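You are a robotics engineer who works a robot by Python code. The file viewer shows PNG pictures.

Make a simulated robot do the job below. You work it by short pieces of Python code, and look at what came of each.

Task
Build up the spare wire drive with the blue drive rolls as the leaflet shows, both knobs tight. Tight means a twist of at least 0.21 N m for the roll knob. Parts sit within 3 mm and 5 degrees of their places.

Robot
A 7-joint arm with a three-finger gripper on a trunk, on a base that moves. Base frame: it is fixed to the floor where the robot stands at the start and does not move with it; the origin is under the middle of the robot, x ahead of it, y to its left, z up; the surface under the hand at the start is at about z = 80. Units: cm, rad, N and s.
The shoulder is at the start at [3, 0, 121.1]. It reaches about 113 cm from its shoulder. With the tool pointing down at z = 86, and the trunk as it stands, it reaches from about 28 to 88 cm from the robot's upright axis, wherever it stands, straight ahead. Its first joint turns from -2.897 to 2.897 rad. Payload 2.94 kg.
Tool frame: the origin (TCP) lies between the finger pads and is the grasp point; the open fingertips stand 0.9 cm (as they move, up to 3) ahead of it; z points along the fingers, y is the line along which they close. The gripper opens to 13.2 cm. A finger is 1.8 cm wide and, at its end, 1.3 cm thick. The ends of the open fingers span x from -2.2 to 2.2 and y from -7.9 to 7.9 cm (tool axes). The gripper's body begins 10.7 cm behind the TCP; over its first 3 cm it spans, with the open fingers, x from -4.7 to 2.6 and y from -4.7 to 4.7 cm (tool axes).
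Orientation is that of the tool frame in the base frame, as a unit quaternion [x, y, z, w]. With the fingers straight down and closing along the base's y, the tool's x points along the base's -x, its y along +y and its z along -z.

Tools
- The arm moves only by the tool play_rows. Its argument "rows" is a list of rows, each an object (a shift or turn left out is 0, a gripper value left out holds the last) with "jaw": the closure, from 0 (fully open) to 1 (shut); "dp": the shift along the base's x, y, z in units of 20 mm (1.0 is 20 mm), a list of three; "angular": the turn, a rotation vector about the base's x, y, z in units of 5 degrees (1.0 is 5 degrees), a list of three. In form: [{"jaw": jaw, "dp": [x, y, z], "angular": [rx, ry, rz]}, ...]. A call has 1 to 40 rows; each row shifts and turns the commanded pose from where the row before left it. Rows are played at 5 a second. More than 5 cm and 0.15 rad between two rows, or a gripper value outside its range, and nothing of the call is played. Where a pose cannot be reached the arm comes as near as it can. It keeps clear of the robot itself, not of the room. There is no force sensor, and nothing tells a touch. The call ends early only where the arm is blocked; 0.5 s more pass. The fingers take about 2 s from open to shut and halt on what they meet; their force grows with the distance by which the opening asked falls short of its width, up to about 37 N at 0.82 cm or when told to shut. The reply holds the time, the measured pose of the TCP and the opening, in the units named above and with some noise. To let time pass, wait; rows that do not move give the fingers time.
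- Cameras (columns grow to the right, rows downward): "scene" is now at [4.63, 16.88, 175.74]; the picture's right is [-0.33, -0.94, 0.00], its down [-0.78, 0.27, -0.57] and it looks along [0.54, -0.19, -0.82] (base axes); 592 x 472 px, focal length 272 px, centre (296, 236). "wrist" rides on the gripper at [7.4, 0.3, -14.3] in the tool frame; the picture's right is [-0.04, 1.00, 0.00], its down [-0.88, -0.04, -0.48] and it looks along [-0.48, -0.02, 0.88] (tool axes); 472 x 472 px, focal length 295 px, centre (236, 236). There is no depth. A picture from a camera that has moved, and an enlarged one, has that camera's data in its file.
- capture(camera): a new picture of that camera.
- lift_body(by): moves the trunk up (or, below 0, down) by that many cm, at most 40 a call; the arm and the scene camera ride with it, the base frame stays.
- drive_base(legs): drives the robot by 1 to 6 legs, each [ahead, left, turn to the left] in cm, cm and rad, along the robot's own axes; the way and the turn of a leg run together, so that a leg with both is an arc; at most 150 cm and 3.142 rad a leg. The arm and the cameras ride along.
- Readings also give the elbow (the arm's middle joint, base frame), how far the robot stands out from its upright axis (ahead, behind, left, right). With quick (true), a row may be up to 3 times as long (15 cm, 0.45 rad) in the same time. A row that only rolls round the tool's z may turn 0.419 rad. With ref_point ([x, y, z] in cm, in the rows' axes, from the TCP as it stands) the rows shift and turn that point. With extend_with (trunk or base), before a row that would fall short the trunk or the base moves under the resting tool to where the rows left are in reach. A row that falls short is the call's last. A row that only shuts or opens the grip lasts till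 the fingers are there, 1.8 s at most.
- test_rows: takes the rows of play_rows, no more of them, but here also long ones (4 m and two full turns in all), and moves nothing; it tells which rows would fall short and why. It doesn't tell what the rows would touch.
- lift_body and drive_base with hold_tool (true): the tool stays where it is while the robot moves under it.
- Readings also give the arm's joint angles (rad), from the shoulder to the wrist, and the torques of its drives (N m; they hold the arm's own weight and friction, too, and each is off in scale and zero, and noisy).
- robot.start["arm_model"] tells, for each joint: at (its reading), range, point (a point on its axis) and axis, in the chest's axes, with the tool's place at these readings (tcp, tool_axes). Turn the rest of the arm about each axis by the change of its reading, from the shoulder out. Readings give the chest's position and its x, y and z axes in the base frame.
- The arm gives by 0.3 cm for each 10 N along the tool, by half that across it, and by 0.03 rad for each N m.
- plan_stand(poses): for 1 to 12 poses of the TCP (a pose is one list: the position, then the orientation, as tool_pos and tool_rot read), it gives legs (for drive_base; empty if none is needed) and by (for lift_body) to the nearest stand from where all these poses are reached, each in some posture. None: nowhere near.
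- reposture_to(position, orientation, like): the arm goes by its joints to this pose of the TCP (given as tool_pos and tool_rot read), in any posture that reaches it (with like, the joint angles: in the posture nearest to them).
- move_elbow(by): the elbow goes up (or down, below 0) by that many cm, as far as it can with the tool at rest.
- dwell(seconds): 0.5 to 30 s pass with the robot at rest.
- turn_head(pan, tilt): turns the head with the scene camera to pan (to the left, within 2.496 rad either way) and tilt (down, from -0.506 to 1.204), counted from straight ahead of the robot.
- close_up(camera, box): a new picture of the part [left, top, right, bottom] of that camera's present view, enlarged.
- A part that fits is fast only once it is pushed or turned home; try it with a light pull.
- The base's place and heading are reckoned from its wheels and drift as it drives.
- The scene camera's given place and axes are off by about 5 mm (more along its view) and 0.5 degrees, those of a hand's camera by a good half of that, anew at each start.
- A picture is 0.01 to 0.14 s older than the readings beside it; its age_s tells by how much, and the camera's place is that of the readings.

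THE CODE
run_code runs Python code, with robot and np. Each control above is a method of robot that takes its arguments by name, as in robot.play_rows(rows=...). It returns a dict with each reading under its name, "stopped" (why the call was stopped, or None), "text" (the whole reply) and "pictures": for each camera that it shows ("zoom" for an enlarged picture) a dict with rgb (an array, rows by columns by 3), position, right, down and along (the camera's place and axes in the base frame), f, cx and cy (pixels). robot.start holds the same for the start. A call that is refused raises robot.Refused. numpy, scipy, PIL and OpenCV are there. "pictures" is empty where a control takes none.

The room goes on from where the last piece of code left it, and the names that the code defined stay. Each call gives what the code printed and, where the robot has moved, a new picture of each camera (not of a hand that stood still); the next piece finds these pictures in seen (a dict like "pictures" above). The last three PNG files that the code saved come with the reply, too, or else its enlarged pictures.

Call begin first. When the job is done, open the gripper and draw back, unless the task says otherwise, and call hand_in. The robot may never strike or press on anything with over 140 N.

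Request:
begin()

```text
The code runs in /workdir/runs/start0.
t: 0.0
tool_pos: [50.91, 16.23, 111.27]
tool_rot: [0.001, 1.0, -0.001, -0.001]
opening: 13.2
joint angles: [-0.323, 0.014, 0.508, 1.719, 0.0, 0.897, 0.323]
joint torques: [1.45, -19.3, -19.73, -11.82, 0.14, 0.08, 0.1]
elbow: [17.35, 4.87, 160.89]
trunk travel left (down, up): [-27.5, 26.5]
robot x, y, heading: [-0.07, 0.13, -0.003]
stands out: [57.0, 27.0, 27.8, 27.0]
chest position: [0.49, 0.08, 121.03]
chest axes: [[1.0, 0.0, -0.0037], [0.0, 1.0, -0.002], [0.0037, 0.002, 1.0]]
head pan, tilt: [-0.34, 0.962]
at 0 s; pictures: scene, wrist
```

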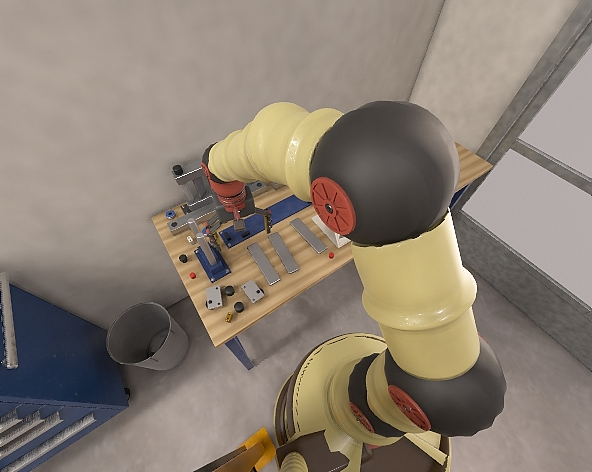

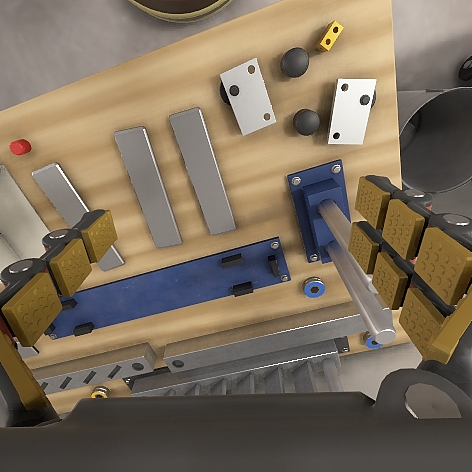

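```python
print(robot.start.keys())
print(robot.start['arm_model'])
for k,v in robot.start['pictures'].items():
    print(k,{a:b for a,b in v.items() if a!='rgb'})
r=robot.close_up(camera='scene',box=[140,140,380,350])
print(r['text'])
r=robot.close_up(camera='wrist',box=[200,0,440,240])
r=robot.close_up(camera='wrist',box=[200,200,440,440])
```

```text
dict_keys(['stopped', 'text', 't', 'tool_pos', 'tool_rot', 'opening', 'joint angles', 'joint torques', 'elbow', 'trunk travel left (down, up)', 'robot x, y, heading', 'stands out', 'chest position', 'chest axes', 'head pan, tilt', 'pictures', 'arm_model'])
{'at': [-0.32341, 0.01466, 0.50754, 1.71967, 0.0, 0.89692, 0.32341], 'range': [[-2.86234, 2.86234], [-1.46608, 2.05949], [-0.45379, 1.65806], [0.03491, 2.56563], [-2.86234, 2.86234], [-2.00713, 2.00713], [-3.00197, 3.00197]], 'point': [[2.62, -0.21, -17.68], [2.55, -0.24, 0.12], [2.78, -0.18, 22.48], [16.7, 4.47, 39.84], [28.98, 8.59, 34.94], [49.89, 15.61, 17.58], [49.94, 15.64, 10.58]], 'axis': [[0.0037, 0.002, -1.0], [-0.3178, 0.9481, 0.0007], [-0.3178, 0.9481, 0.0007], [-0.3178, 0.9481, 0.0007], [0.7449, 0.2502, -0.6185], [-0.3178, 0.9482, 0.0008], [0.0064, 0.003, -1.0]], 'slides': [False, False, False, False, False, False, False], 'tcp': [50.06, 15.69, -9.22], 'tool_axes': [[-1.0, 0.0, -0.0064], [0.0, 1.0, 0.003], [0.0064, 0.003, -1.0]]}
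scene {'position': array([  4.63,  16.88, 175.74]), 'right': array([-0.3333, -0.9428,  0.0031]), 'down': array([-0.7751,  0.2721, -0.5703]), 'along': array([ 0.5368, -0.1925, -0.8214]), 'f': 272.0, 'cx': 296.0, 'cy': 236.0, 'age_s': 0.026}
wrist {'position': array([ 43.42,  16.35, 125.59]), 'right': array([ 4.250e-02,  9.991e-01, -6.000e-04]), 'down': array([ 0.8788, -0.0371,  0.4758]), 'along': array([ 0.4753, -0.0208, -0.8796]), 'f': 295.1, 'cx': 236.0, 'cy': 236.0, 'age_s': 0.053}
2.25 times; it has an f, cx and cy of its own
at 0 s; pictures: 002_zoom.png, 003_zoom.png, 004_zoom.png
```

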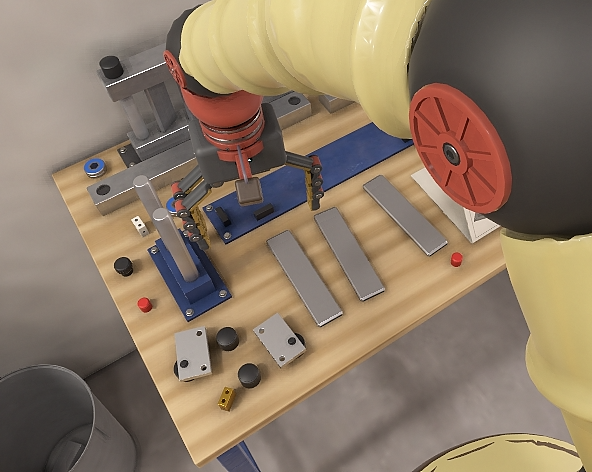

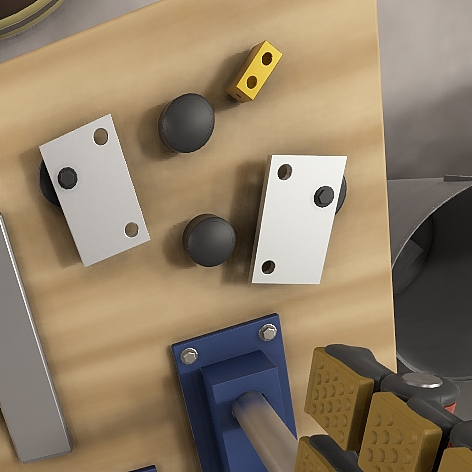

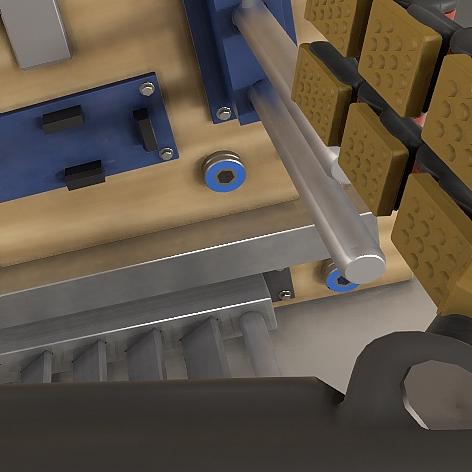

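```python
from scipy.spatial.transform import Rotation as Rot
from PIL import Image, ImageDraw
import cv2, math
S={'r':robot.start}
def upd(r):
    if 'tool_pos' in r: S['r']=r
    return r
def pos(): return np.array(S['r']['tool_pos'],float)
def rot(): return Rot.from_quat(S['r']['tool_rot'])
def brief(r=None):
    r=r or S['r']
    print('t',r['t'],'pos',r['tool_pos'],'q',r['tool_rot'],'open',r['opening'],'stopped',r['stopped'])
def mkrows(p0,R0,p1,R1,step=4.0,ang=0.13,jaw=None,n=None):
    d=np.array(p1,float)-p0
    rv=(R1*R0.inv()).as_rotvec()
    if n is None: n=max(1,int(np.ceil(np.linalg.norm(d)/step)),int(np.ceil(np.linalg.norm(rv)/ang)))
    rows=[]
    for i in range(n):
        row={'dp':list(map(float,d/n/2)),'angular':list(map(float,rv/n/np.radians(5)))}
        if jaw is not None: row['jaw']=jaw
        rows.append(row)
    return rows
def play(rows,**k):
    r=None
    for i in range(0,len(rows),40):
        r=upd(robot.play_rows(rows=rows[i:i+40],**k))
        if r['stopped']: print('STOP',r['stopped']); break
    return r
def goto(p=None,R=None,step=4.0,ang=0.13,jaw=None,**k):
    p=pos() if p is None else np.array(p,float)
    R=rot() if R is None else R
    return play(mkrows(pos(),rot(),p,R,step,ang,jaw),**k)
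def ray(pic,u,v):
    d=np.array(pic['along'])+np.array(pic['right'])*(u-pic['cx'])/pic['f']+np.array(pic['down'])*(v-pic['cy'])/pic['f']
    return np.array(pic['position'],float),d/np.linalg.norm(d)
def hit(pic,u,v,z=80):
    o,d=ray(pic,u,v); return o+d*(z-o[2])/d[2]
def proj(pic,P):
    d=np.array(P,float)-np.array(pic['position'])
    z=d@np.array(pic['along'])
    return np.array([pic['cx']+pic['f']*(d@np.array(pic['right']))/z,pic['cy']+pic['f']*(d@np.array(pic['down']))/z]).T
def tri(obs):
    A=np.zeros((3,3));b=np.zeros(3)
    for pic,u,v in obs:
        o,d=ray(pic,u,v); M=np.eye(3)-np.outer(d,d);A+=M;b+=M@o
    P=np.linalg.solve(A,b)
    return P,[np.round(proj(pic,P)-[u,v],1) for pic,u,v in obs]
def Rdown(yaw=0): return Rot.from_euler('z',yaw)*Rot.from_quat([0,1,0,0])
np.set_printoptions(precision=2,suppress=True)
sc=robot.start['pictures']['scene']; wr=robot.start['pictures']['wrist']
for uv in [(152,216),(215,345),(492,165)]: print(hit(sc,*uv))
for uv in [(0,112),(390,0),(400,170),(315,288),(372,338),(100,393)]: print(hit(wr,*uv))
r=goto([45,5,125]);print(r['text']);print(r['pictures'].keys())
```

```text
[99.04 52.01 80.  ]
[34.28 34.86 80.  ]
[  75.9 -117.8   80. ]
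[ 46.46 -17.63  80.  ]
[35.99 35.53 80.  ]
[57.4  41.44 80.  ]
[80.17 30.1  80.  ]
[94.31 43.55 80.  ]
[110.64 -20.12  80.  ]
t: 2.3
tool_pos: [44.72, 4.84, 125.24]
tool_rot: [0.001, 1.0, -0.001, -0.001]
opening: 13.2
joint angles: [-0.113, -0.243, 0.386, 1.824, -0.002, 1.175, 0.113]
joint torques: [1.54, -12.47, -16.94, -13.39, 0.14, 0.04, 0.09]
elbow: [4.99, 0.25, 164.4]
joints allow a turn about the tool's z of: [2.793, -2.967]
trunk travel left (down, up): [-27.5, 26.5]
robot x, y, heading: [-0.07, 0.13, -0.003]
stands out: [49.7, 27.0, 27.6, 27.0]
chest position: [0.27, 0.05, 121.1]
chest axes: [[1.0, 0.0, -0.0026], [0.0, 1.0, -0.0012], [0.0026, 0.0012, 1.0]]
head pan, tilt: [-0.34, 0.962]
dict_keys([])
at 2 s; pictures: scene, wrist
```

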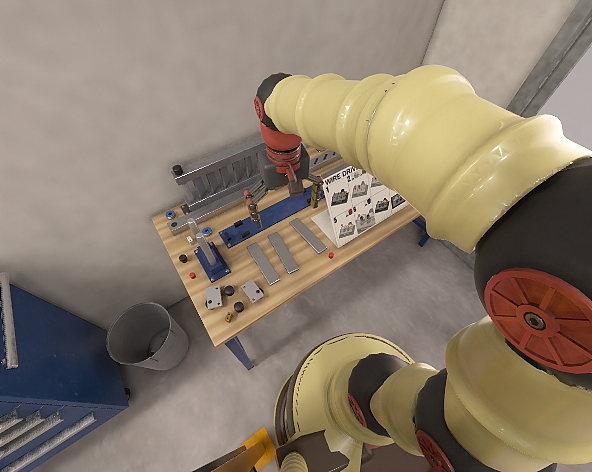

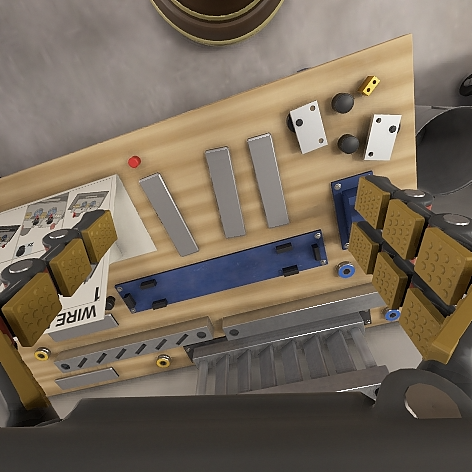

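```python
r=goto([30,42,125],Rdown(0.5));print(r['text'])
r=robot.capture(camera='scene'); sc=r['pictures']['scene']
r=robot.close_up(camera='scene',box=[310,140,430,255])
r=robot.close_up(camera='scene',box=[290,100,510,290])
```

```text
t: 5.5
tool_pos: [30.09, 42.03, 125.18]
tool_rot: [-0.247, 0.969, 0.0, -0.001]
opening: 13.2
joint angles: [-0.998, -0.059, 0.367, 1.641, 0.002, 1.19, 0.497]
joint torques: [0.97, -17.58, -19.02, -13.29, 0.16, -0.02, 0.12]
elbow: [7.91, 7.79, 163.43]
joints allow a turn about the tool's z of: [2.443, -3.491]
trunk travel left (down, up): [-27.5, 26.5]
robot x, y, heading: [-0.07, 0.13, -0.003]
stands out: [36.0, 27.0, 50.7, 27.0]
chest position: [0.28, 0.51, 121.1]
chest axes: [[1.0, 0.0, -0.0023], [0.0, 1.0, -0.0035], [0.0023, 0.0035, 1.0]]
head pan, tilt: [-0.34, 0.962]
at 6 s; pictures: scene, wrist, 009_zoom.png, 010_zoom.png
```

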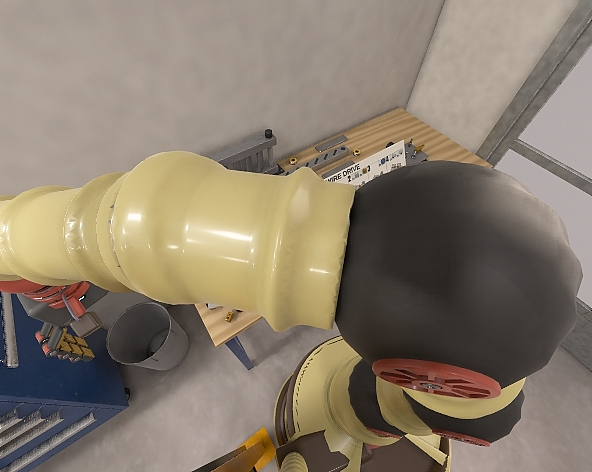

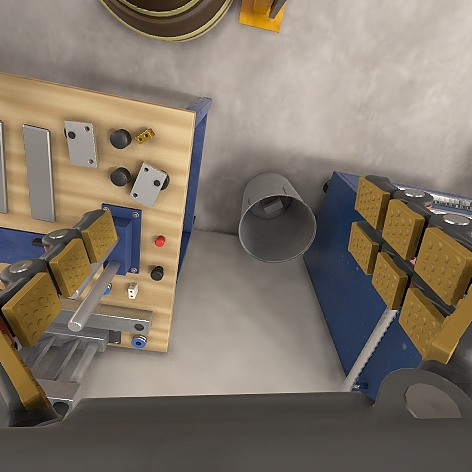

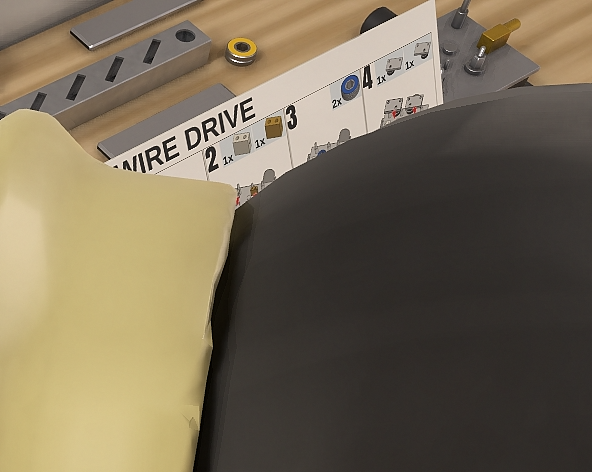

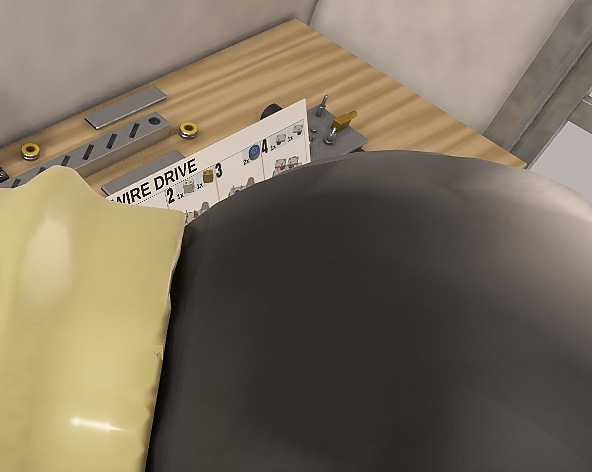

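```python
r=goto([48,5,126],Rdown(0.2))
r=goto([42,-38,122],Rdown(0.2));print(r['text'])
```

```text
t: 11.6
tool_pos: [42.36, -38.08, 121.8]
tool_rot: [-0.101, 0.995, -0.002, 0.002]
opening: 13.2
joint angles: [0.771, 0.061, 0.38, 1.55, 0.002, 1.14, -0.974]
joint torques: [0.83, -19.96, -20.33, -13.37, 0.0, 0.29, 0.11]
elbow: [13.19, -10.47, 161.87]
joints allow a turn about the tool's z of: [3.84, -1.92]
trunk travel left (down, up): [-27.5, 26.5]
robot x, y, heading: [-0.07, 0.13, -0.003]
stands out: [48.4, 27.0, 27.1, 46.8]
chest position: [0.34, -0.1, 121.05]
chest axes: [[1.0, 0.0, -0.003], [0.0, 1.0, 0.0015], [0.003, -0.0015, 1.0]]
head pan, tilt: [-0.34, 0.962]
at 12 s; pictures: scene, wrist
```

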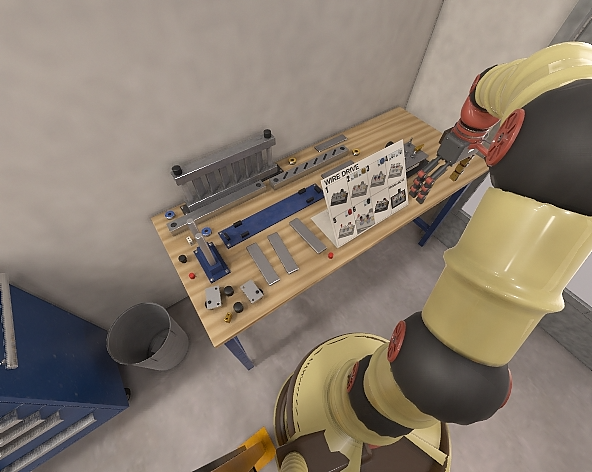

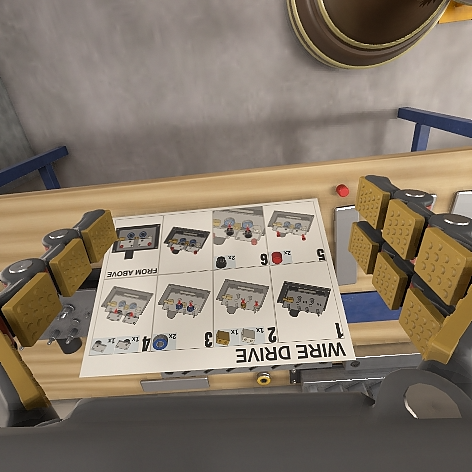

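```python
def zoom(cam,box,name=None,rot180=False,scale=2):
    r=robot.close_up(camera=cam,box=[float(b) for b in box]); p=r['pictures']['zoom']
    if name:
        im=Image.fromarray(p['rgb'])
        if rot180: im=im.rotate(180)
        im=im.resize((int(im.width*scale),int(im.height*scale)),Image.LANCZOS); im.save(name)
    return p
p=zoom('wrist',[75,150,365,440],'a.png',True)
p=zoom('scene',[315,135,425,250],'b.png')
p=zoom('scene',[140,120,350,350],'c.png')
```

```text
at 12 s; pictures: a.png, b.png, c.png
```

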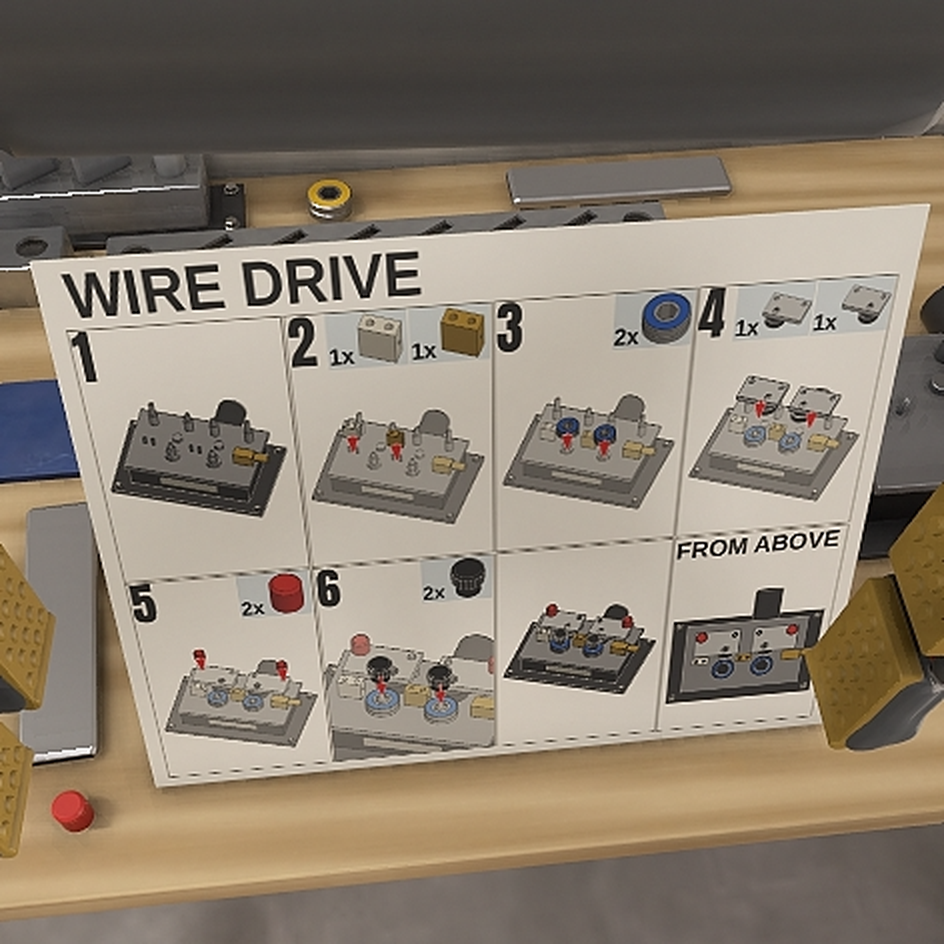

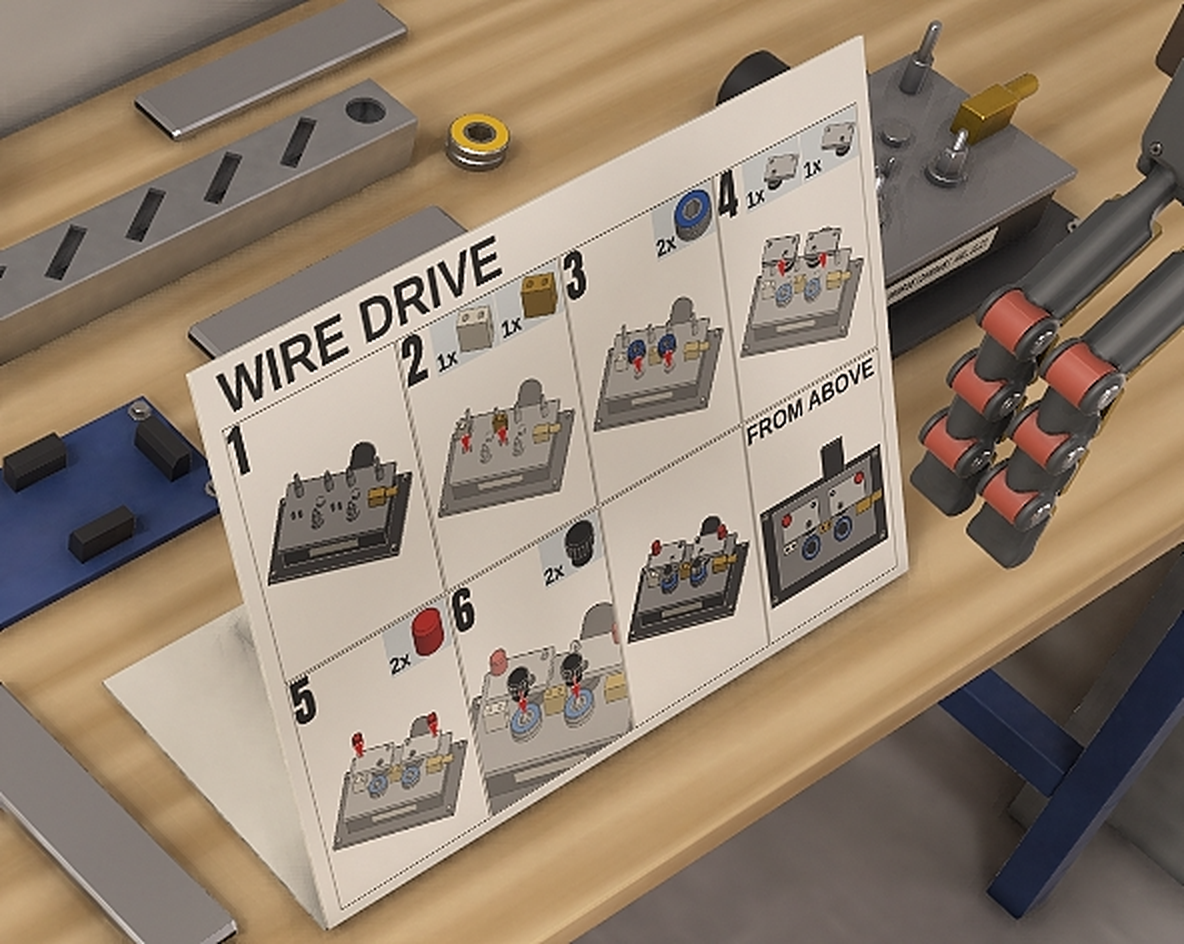

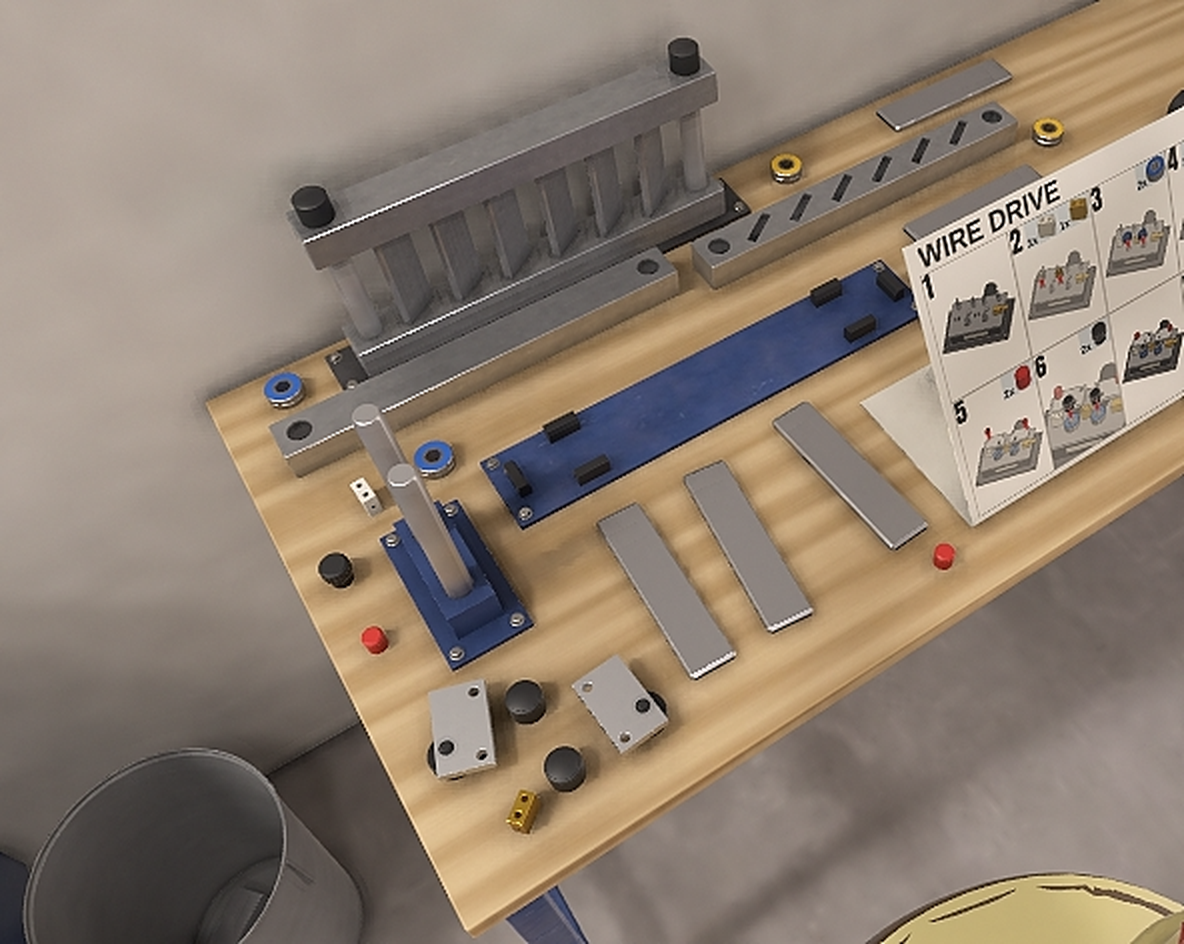

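```python
def sheet(cam,boxes,name,rot180=True,cols=2,scale=1.5):
    ims=[]
    for b in boxes:
        p=zoom(cam,b); im=Image.fromarray(p['rgb'])
        if rot180: im=im.rotate(180)
        ims.append(im.resize((int(im.width*scale),int(im.height*scale)),Image.LANCZOS))
    w=max(i.width for i in ims);h=max(i.height for i in ims)
    out=Image.new('RGB',(w*cols,h*((len(ims)+cols-1)//cols)))
    for i,im in enumerate(ims): out.paste(im,((i%cols)*w,(i//cols)*h))
    out.save(name)
sheet('wrist',[[265,265,345,345],[205,268,285,348],[140,272,220,352],[85,275,165,355]],'a.png')
sheet('wrist',[[255,195,335,275],[200,200,280,280],[145,205,225,285],[100,205,180,285]],'b.png')
```

```text
at 12 s; pictures: a.png, b.png
```

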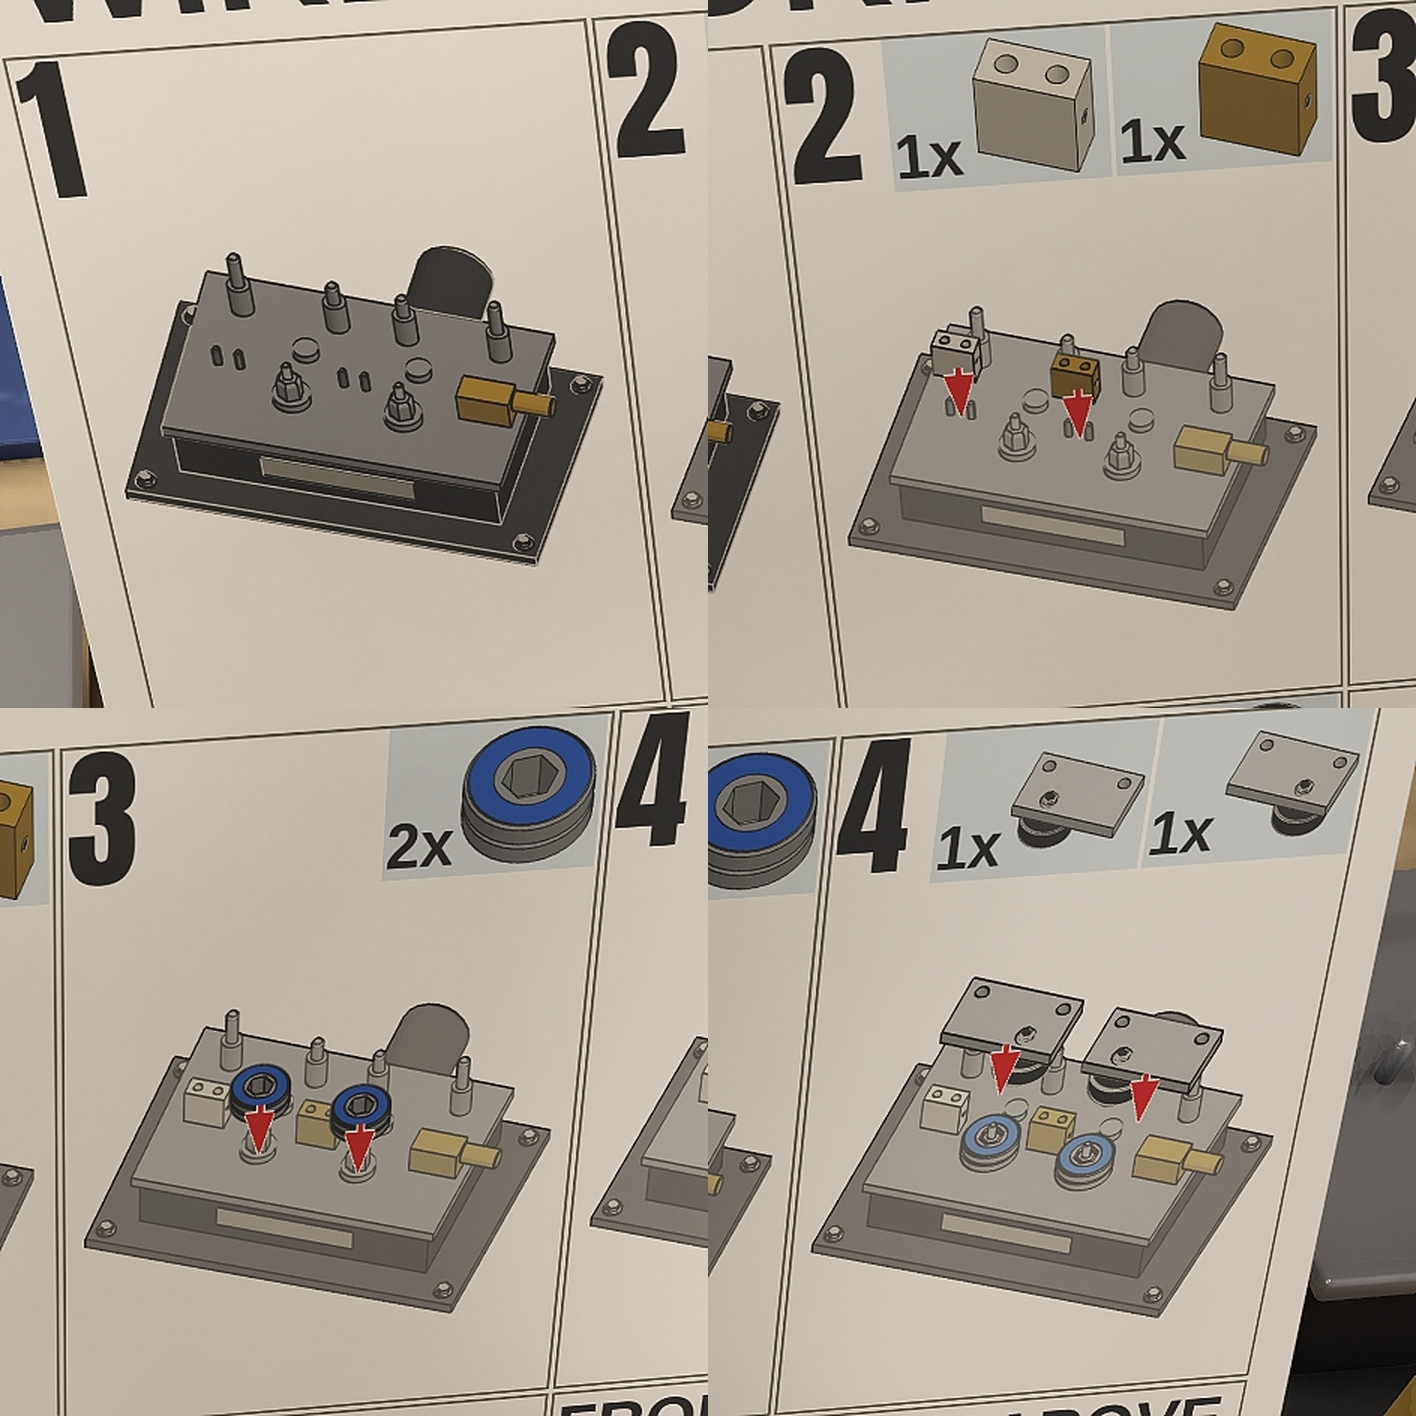

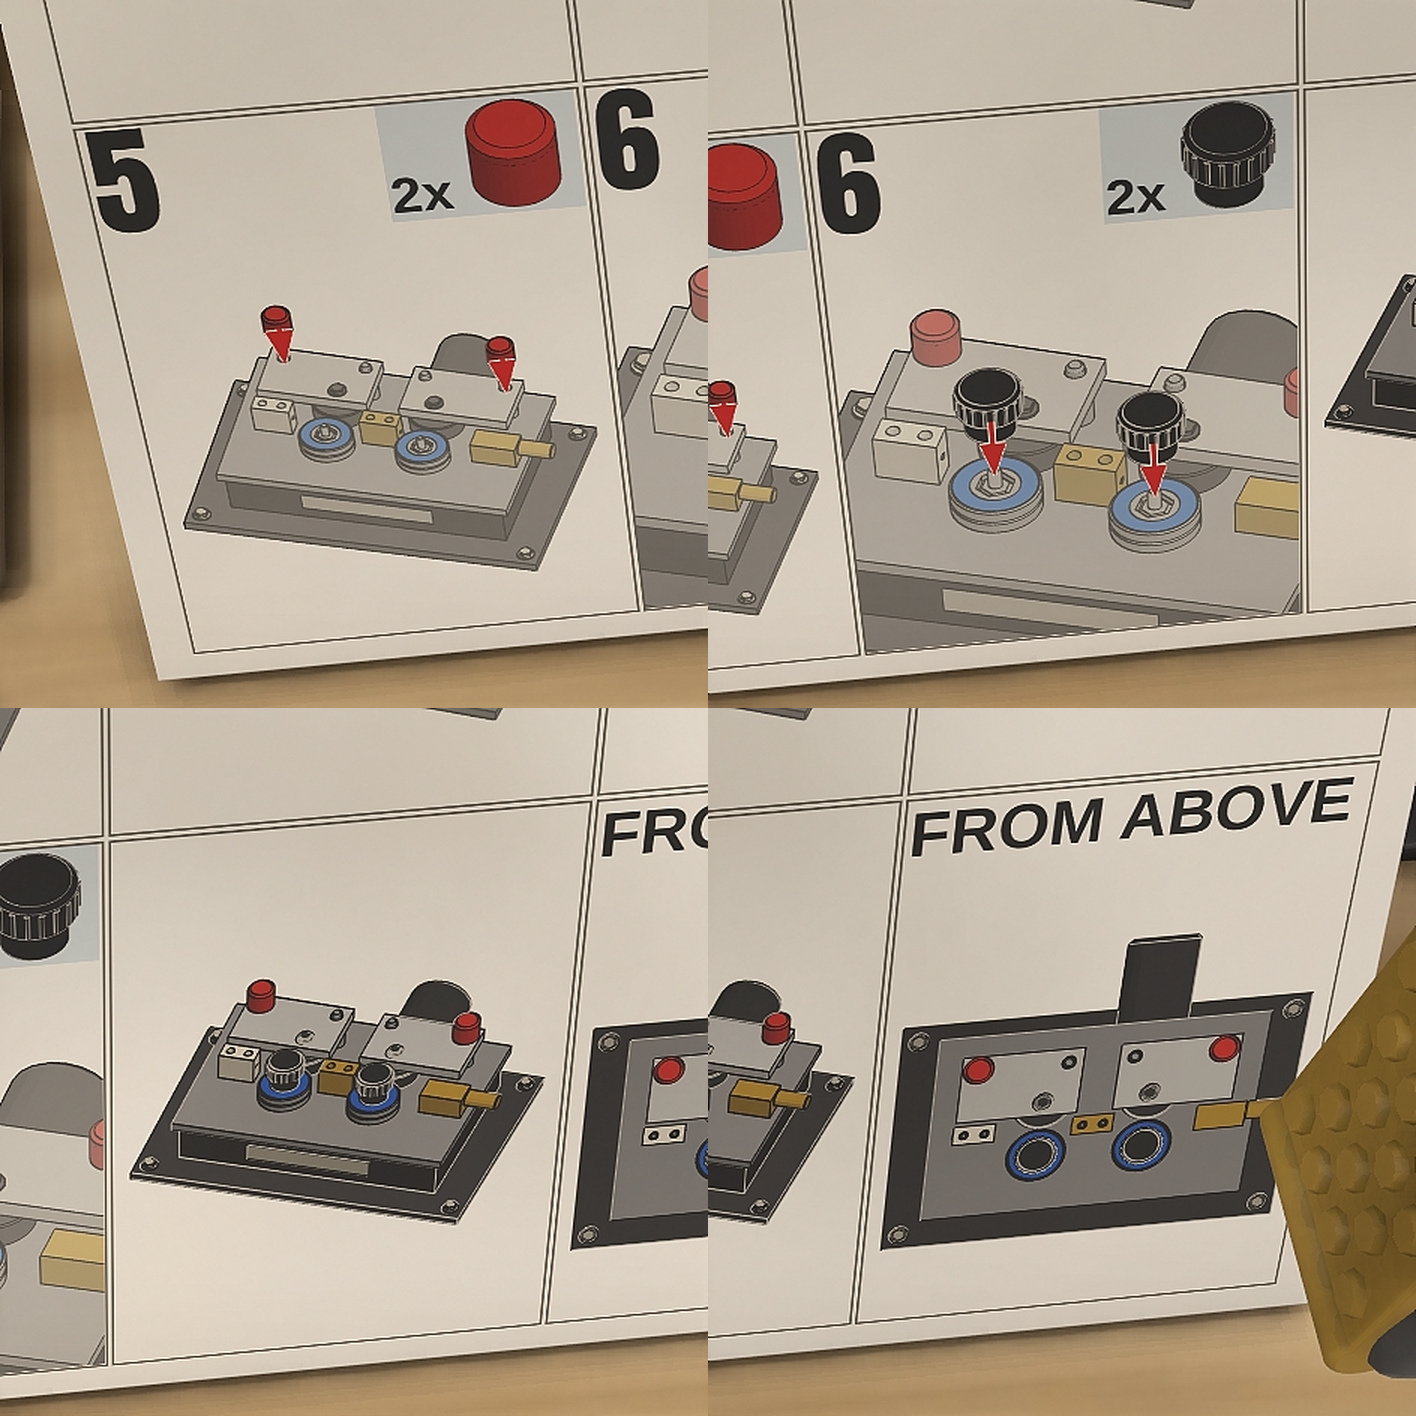

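```python
import time
r=goto([48,-66,120],Rdown(0.2));print(r['text'])
r=upd(robot.turn_head(pan=-0.6,tilt=0.85))
```

```text
t: 14.4
tool_pos: [47.58, -65.76, 120.12]
tool_rot: [-0.101, 0.995, -0.002, -0.001]
opening: 13.2
joint angles: [0.976, 0.845, 0.091, 0.696, -0.002, 1.503, -1.178]
joint torques: [1.12, -35.77, -24.8, -13.83, 0.03, 0.3, 0.1]
elbow: [23.53, -31.06, 146.04]
joints allow a turn about the tool's z of: [4.189, -1.745]
trunk travel left (down, up): [-27.5, 26.5]
robot x, y, heading: [-0.07, 0.13, -0.003]
stands out: [53.0, 27.0, 27.0, 74.6]
chest position: [0.56, -0.54, 120.93]
chest axes: [[1.0, 0.0, -0.004], [0.0, 1.0, 0.0042], [0.004, -0.0042, 1.0]]
head pan, tilt: [-0.34, 0.962]
at 16 s; pictures: scene, wrist
```

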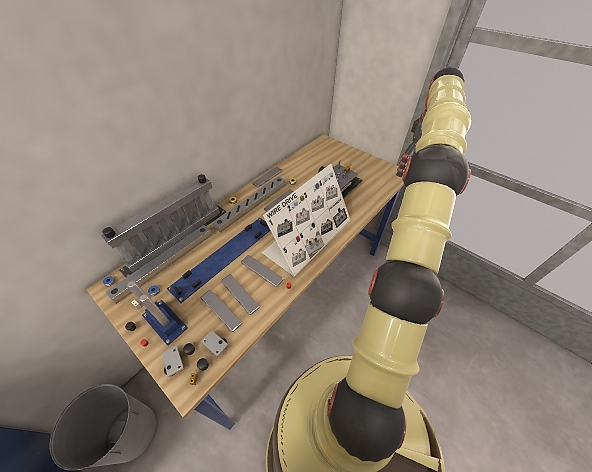

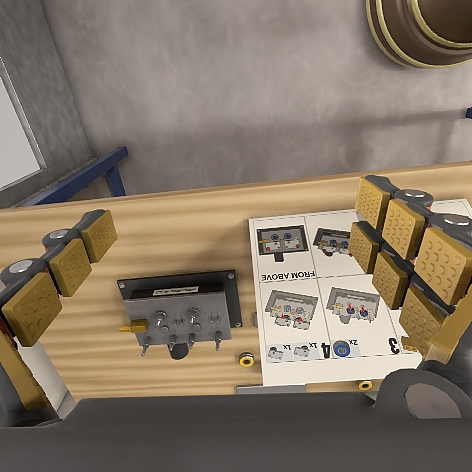

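```python
wrA=seen['wrist']
p=zoom('wrist',[110,250,260,400],'a.png',True)
for uv in [(118,280),(236,270),(242,328)]: print(hit(wrA,*uv,80.5))
r=goto([45,-10,126],Rdown(0.2))
ims=[]
for pan in [-2.3,-1.4,1.4,2.4]:
    r=upd(robot.turn_head(pan=pan,tilt=1.0)); p=robot.capture(camera='scene')['pictures']['scene']; ims.append(p)
out=Image.new('RGB',(592*2,472*2))
for i,p in enumerate(ims): out.paste(Image.fromarray(p['rgb']),((i%2)*592,(i//2)*472))
out.save('b.png'); around=ims
r=upd(robot.turn_head(pan=-0.3,tilt=1.0))
```

```text
[ 84.62 -87.32  80.5 ]
[ 77.61 -61.37  80.5 ]
[ 94.7  -57.11  80.5 ]
at 31 s; pictures: scene, wrist, a.png, b.png
```

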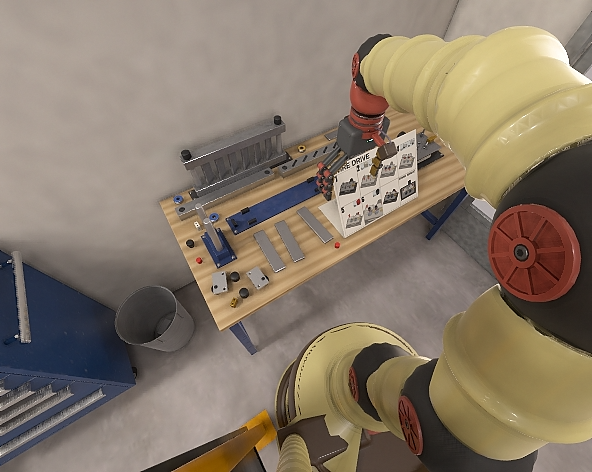

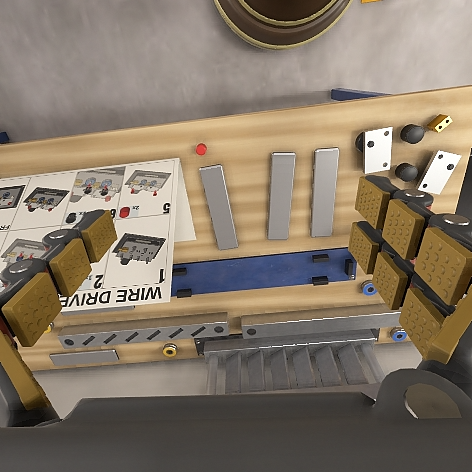

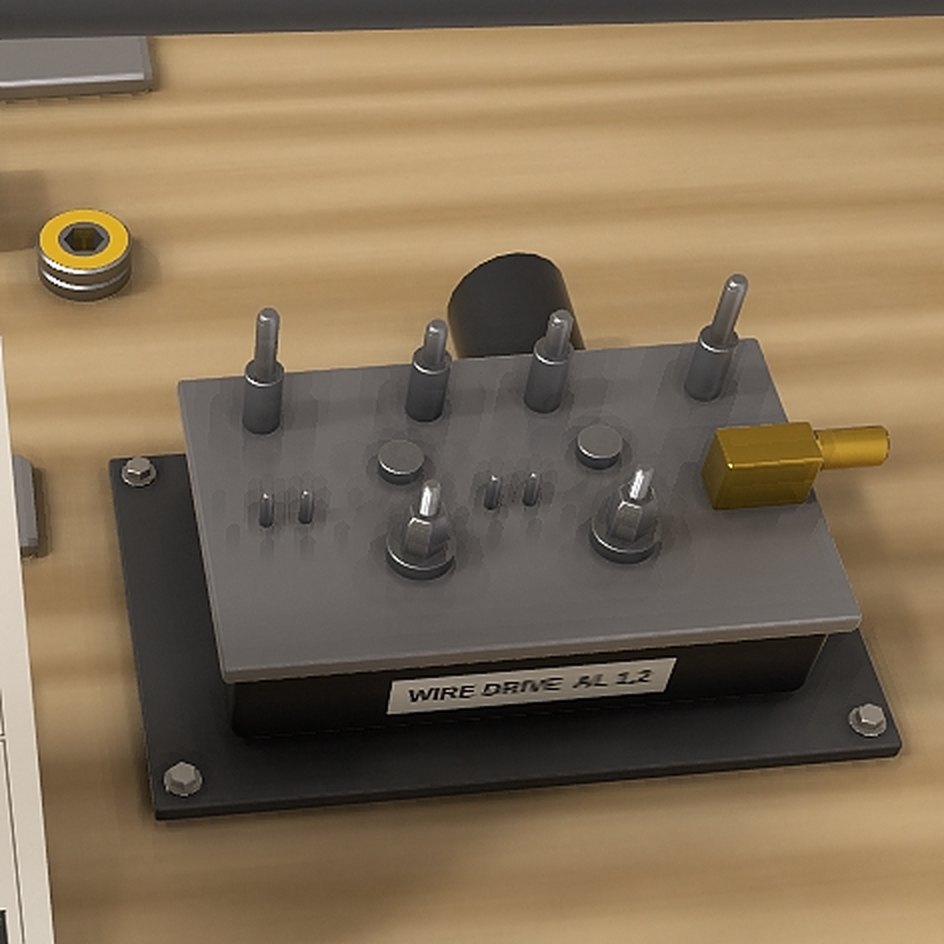

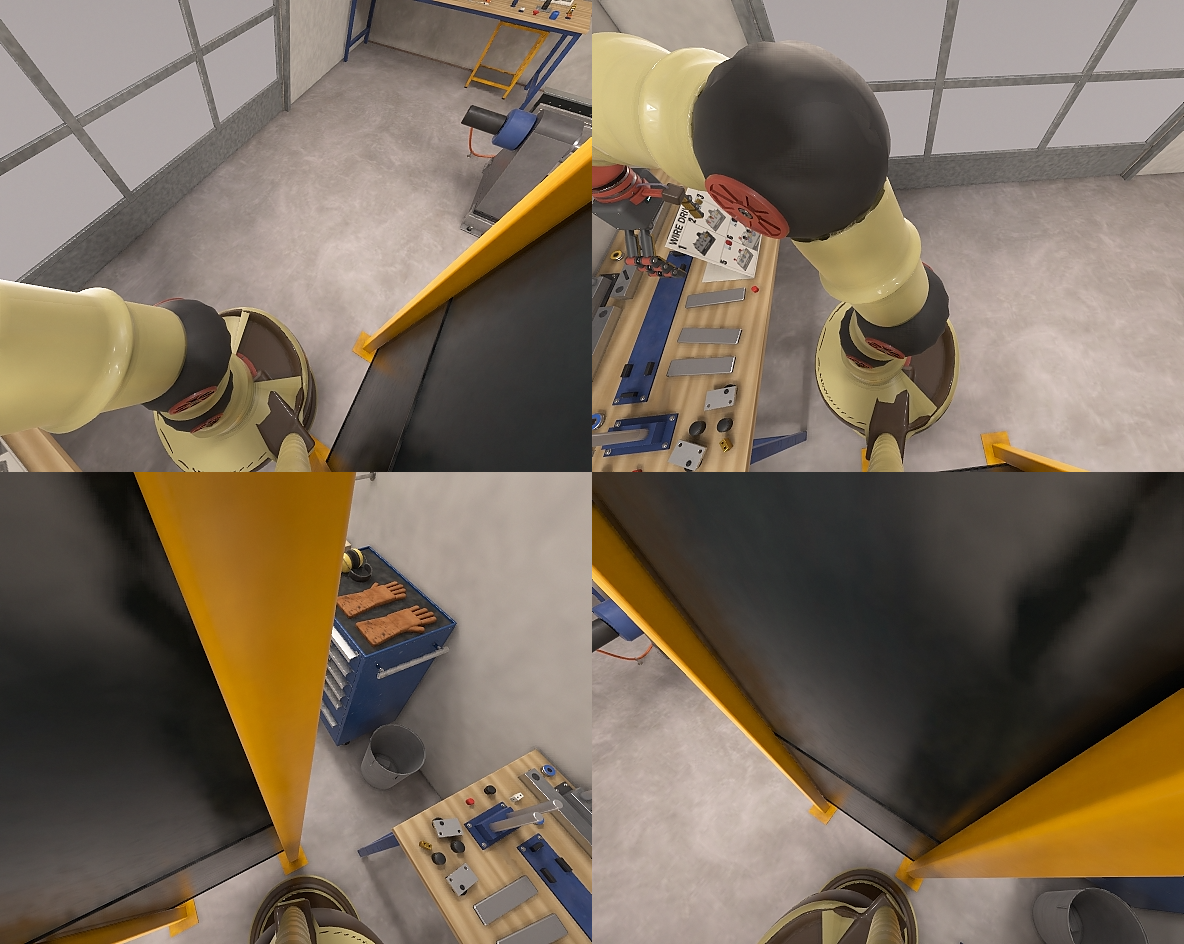

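```python
print(hit(around[2],293,390,0),hit(around[2],283,397,0),hit(around[2],305,392,0),hit(around[2],185,445,0))
print(hit(around[3],318,402,0),hit(around[3],232,338,0))
print(hit(around[0],365,345,0),hit(around[0],200,195,0),hit(around[0],290,110,0),hit(around[0],465,228,0))
print(hit(around[1],300,186,0),hit(around[1],555,173,0))
print(hit(around[2],360,380,0),hit(around[2],393,354,80),hit(around[2],535,277,80))
# post top edges
for v in [0,100,200,300]:
    print(ray(around[2],(137+ (290-137)*v/385),v))
print(around[2]['position'])
wr=seen['wrist']
for uv in [(0,146),(330,103),(470,86)]: print(hit(wr,*uv))
for uv in [(0,208),(465,161)]: print(hit(wrA,*uv))
```

```text
[-1.77 35.94  0.  ] [-7.8  33.55  0.  ] [ 4.69 33.83  0.  ] [-60.52  21.14   0.  ]
[-3.04 35.47  0.  ] [-62.89  20.17   0.  ]
[-61.6   16.71   0.  ] [ -49.89 -155.55    0.  ] [-187.63 -196.87    0.  ] [-186.72   12.41    0.  ]
[  22.31 -150.55    0.  ] [-202.25 -205.36    0.  ]
[36.8  34.31  0.  ] [32.25 35.99 80.  ] [95.04 52.61 80.  ]
(array([ -1.3 ,  26.14, 175.49]), array([-0.25,  0.93, -0.26]))
(array([ -1.3 ,  26.14, 175.49]), array([-0.22,  0.85, -0.48]))
(array([ -1.3 ,  26.14, 175.49]), array([-0.17,  0.66, -0.73]))
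(array([ -1.3 ,  26.14, 175.49]), array([-0.09,  0.35, -0.93]))
[ -1.3   26.14 175.49]
[ 56.87 -55.99  80.  ]
[39.33  7.05 80.  ]
[32.75 31.48 80.  ]
[  70.71 -110.36   80.  ]
[ 47.17 -23.56  80.  ]
at 31 s; pictures: none, as the robot has not moved
```

```python
YAW=0.265
C0=np.array([32,35.5]); U=np.array([np.cos(YAW),np.sin(YAW)]); V=np.array([-np.sin(YAW),np.cos(YAW)])
def B(u,v,z=80): 
    p=C0+u*U+v*V; return np.array([p[0],p[1],z])
def toB(p): 
    d=np.array(p[:2])-C0; return np.array([d@U,d@V,p[2] if len(p)>2 else 0])
def base(): return np.array(S['r']['robot x, y, heading'])
def drive_to(u,v,yaw=YAW,**k):
    x,y,h=base(); d=B(u,v)[:2]-[x,y]
    a=d@[np.cos(h),np.sin(h)]; l=d@[-np.sin(h),np.cos(h)]
    legs=[]
    if np.hypot(a,l)>0.3: legs.append([float(a),float(l),0.0])
    if abs(yaw-h)>0.01: legs.append([0.0,0.0,float(yaw-h)])
    r=upd(robot.drive_base(legs=legs,**k)); 
    print('base',r['robot x, y, heading'],toB(r['robot x, y, heading'][:2]),r['stopped']); return r
wrB=seen['wrist']; scB=seen['scene']
P,e=tri([(wrB,168,303),(scB,320,162)]);print('leaflet TL',P,toB(P),e)
P,e=tri([(wrA,263,386),(scB,415,129)]);print('leaflet TR',P,toB(P),e)
print('BL',toB(hit(wrB,179,158)),'BR',toB(hit(wrA,248,218)),'backL',toB(hit(wrB,196,239)))
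r=drive_to(-36,-62)
print(r['text'])
```

```text
leaflet TL [ 78.48 -17.34  99.16] [ 31.02 -63.17  99.16] [array([ 1.6, 13.2]), array([2.9, 5.6])]
leaflet TR [ 80.5  -56.78 106.4 ] [  22.63 -101.76  106.4 ] [array([-0.5,  3.1]), array([-0.1,  1.1])]
BL [  6.48 -59.62  80.  ] BR [   6.52 -101.69   80.  ] backL [ 25.49 -59.53  80.  ]
base [13.92, -34.14, 0.275] [-35.69 -62.47   0.  ] None
t: 34.2
tool_pos: [59.87, -31.38, 126.17]
tool_rot: [-0.231, 0.973, -0.001, -0.001]
opening: 13.2
joint angles: [0.229, -0.222, 0.387, 1.773, -0.002, 1.201, -0.421]
joint torques: [1.61, -13.46, -17.54, -13.35, 0.19, 0.19, 0.06]
elbow: [19.65, -33.26, 164.45]
trunk travel left (down, up): [-27.5, 26.5]
robot x, y, heading: [13.92, -34.14, 0.275]
stands out: [50.5, 27.8, 27.4, 27.2]
chest position: [14.04, -34.05, 120.98]
chest axes: [[0.963, 0.2695, -0.0028], [-0.2695, 0.963, -0.0001], [0.0027, 0.0009, 1.0]]
head pan, tilt: [-0.302, 1.0]
at 34 s; pictures: scene, wrist
```

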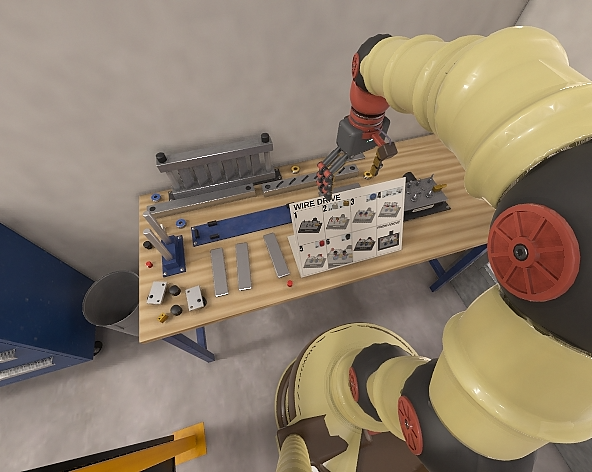

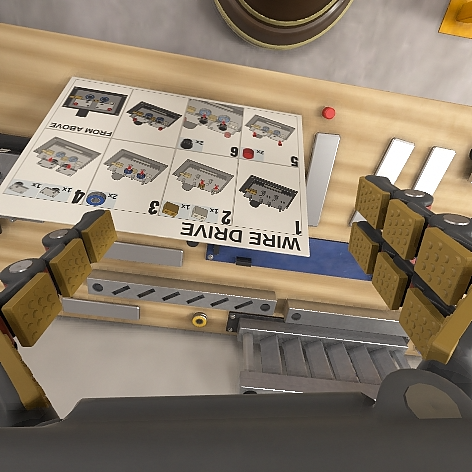

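```python
RB=Rdown(YAW)
r=goto(B(38,-75,122),RB);brief()
p=robot.capture(camera='wrist')['pictures']['wrist']; w1=p
```

```text
t 36.3 pos [88.55, -27.11, 121.8] q [-0.133, 0.991, 0.0, -0.004] open 13.2 stopped None
at 36 s; pictures: scene, wrist
```

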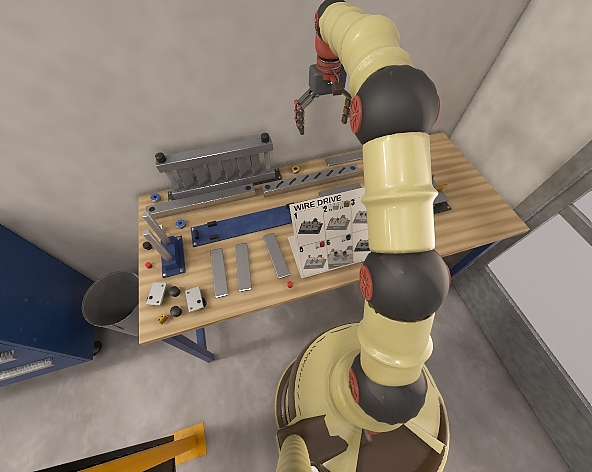

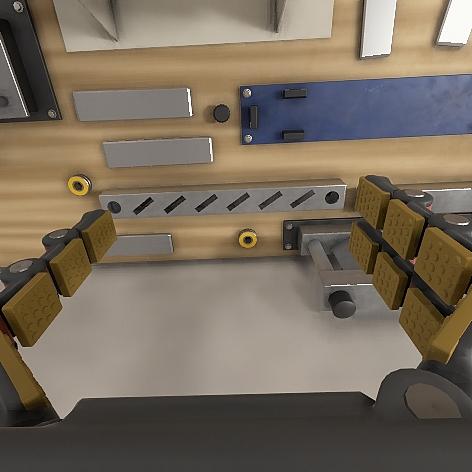

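```python
z1=zoom('wrist',[181,73,261,153],'a.png',True)
print(toB(hit(w1,221,113,82)))
for uv in [(67,52),(331,37),(240,86),(243,144),(78,185),(248,239),(62,120),(150,263),(342,305)]: print(uv,toB(hit(w1,*uv,80.3)))
r=goto(B(10,-45,126),RB)
r=drive_to(-34,-34)
r=goto(B(25,-12,122),RB);brief()
w2=robot.capture(camera='wrist')['pictures']['wrist']
```

```text
[ 35.65 -77.71  82.  ]
(67, 52) [  25.69 -102.02   80.3 ]
(331, 37) [ 25.4  -59.69  80.3 ]
(240, 86) [ 31.72 -74.31  80.3 ]
(243, 144) [ 41.27 -74.09  80.3 ]
(78, 185) [  47.76 -106.75   80.3 ]
(248, 239) [ 61.25 -73.6   80.3 ]
(62, 120) [  35.8  -106.09   80.3 ]
(150, 263) [ 66.5  -95.85  80.3 ]
(342, 305) [ 80.66 -50.94  80.3 ]
base [7.84, -5.52, 0.264] [-34.06 -33.26   0.  ] None
t 44.2 pos [59.56, 30.43, 121.94] q [-0.132, 0.991, -0.002, 0.001] open 13.2 stopped None
at 44 s; pictures: scene, wrist, a.png
```

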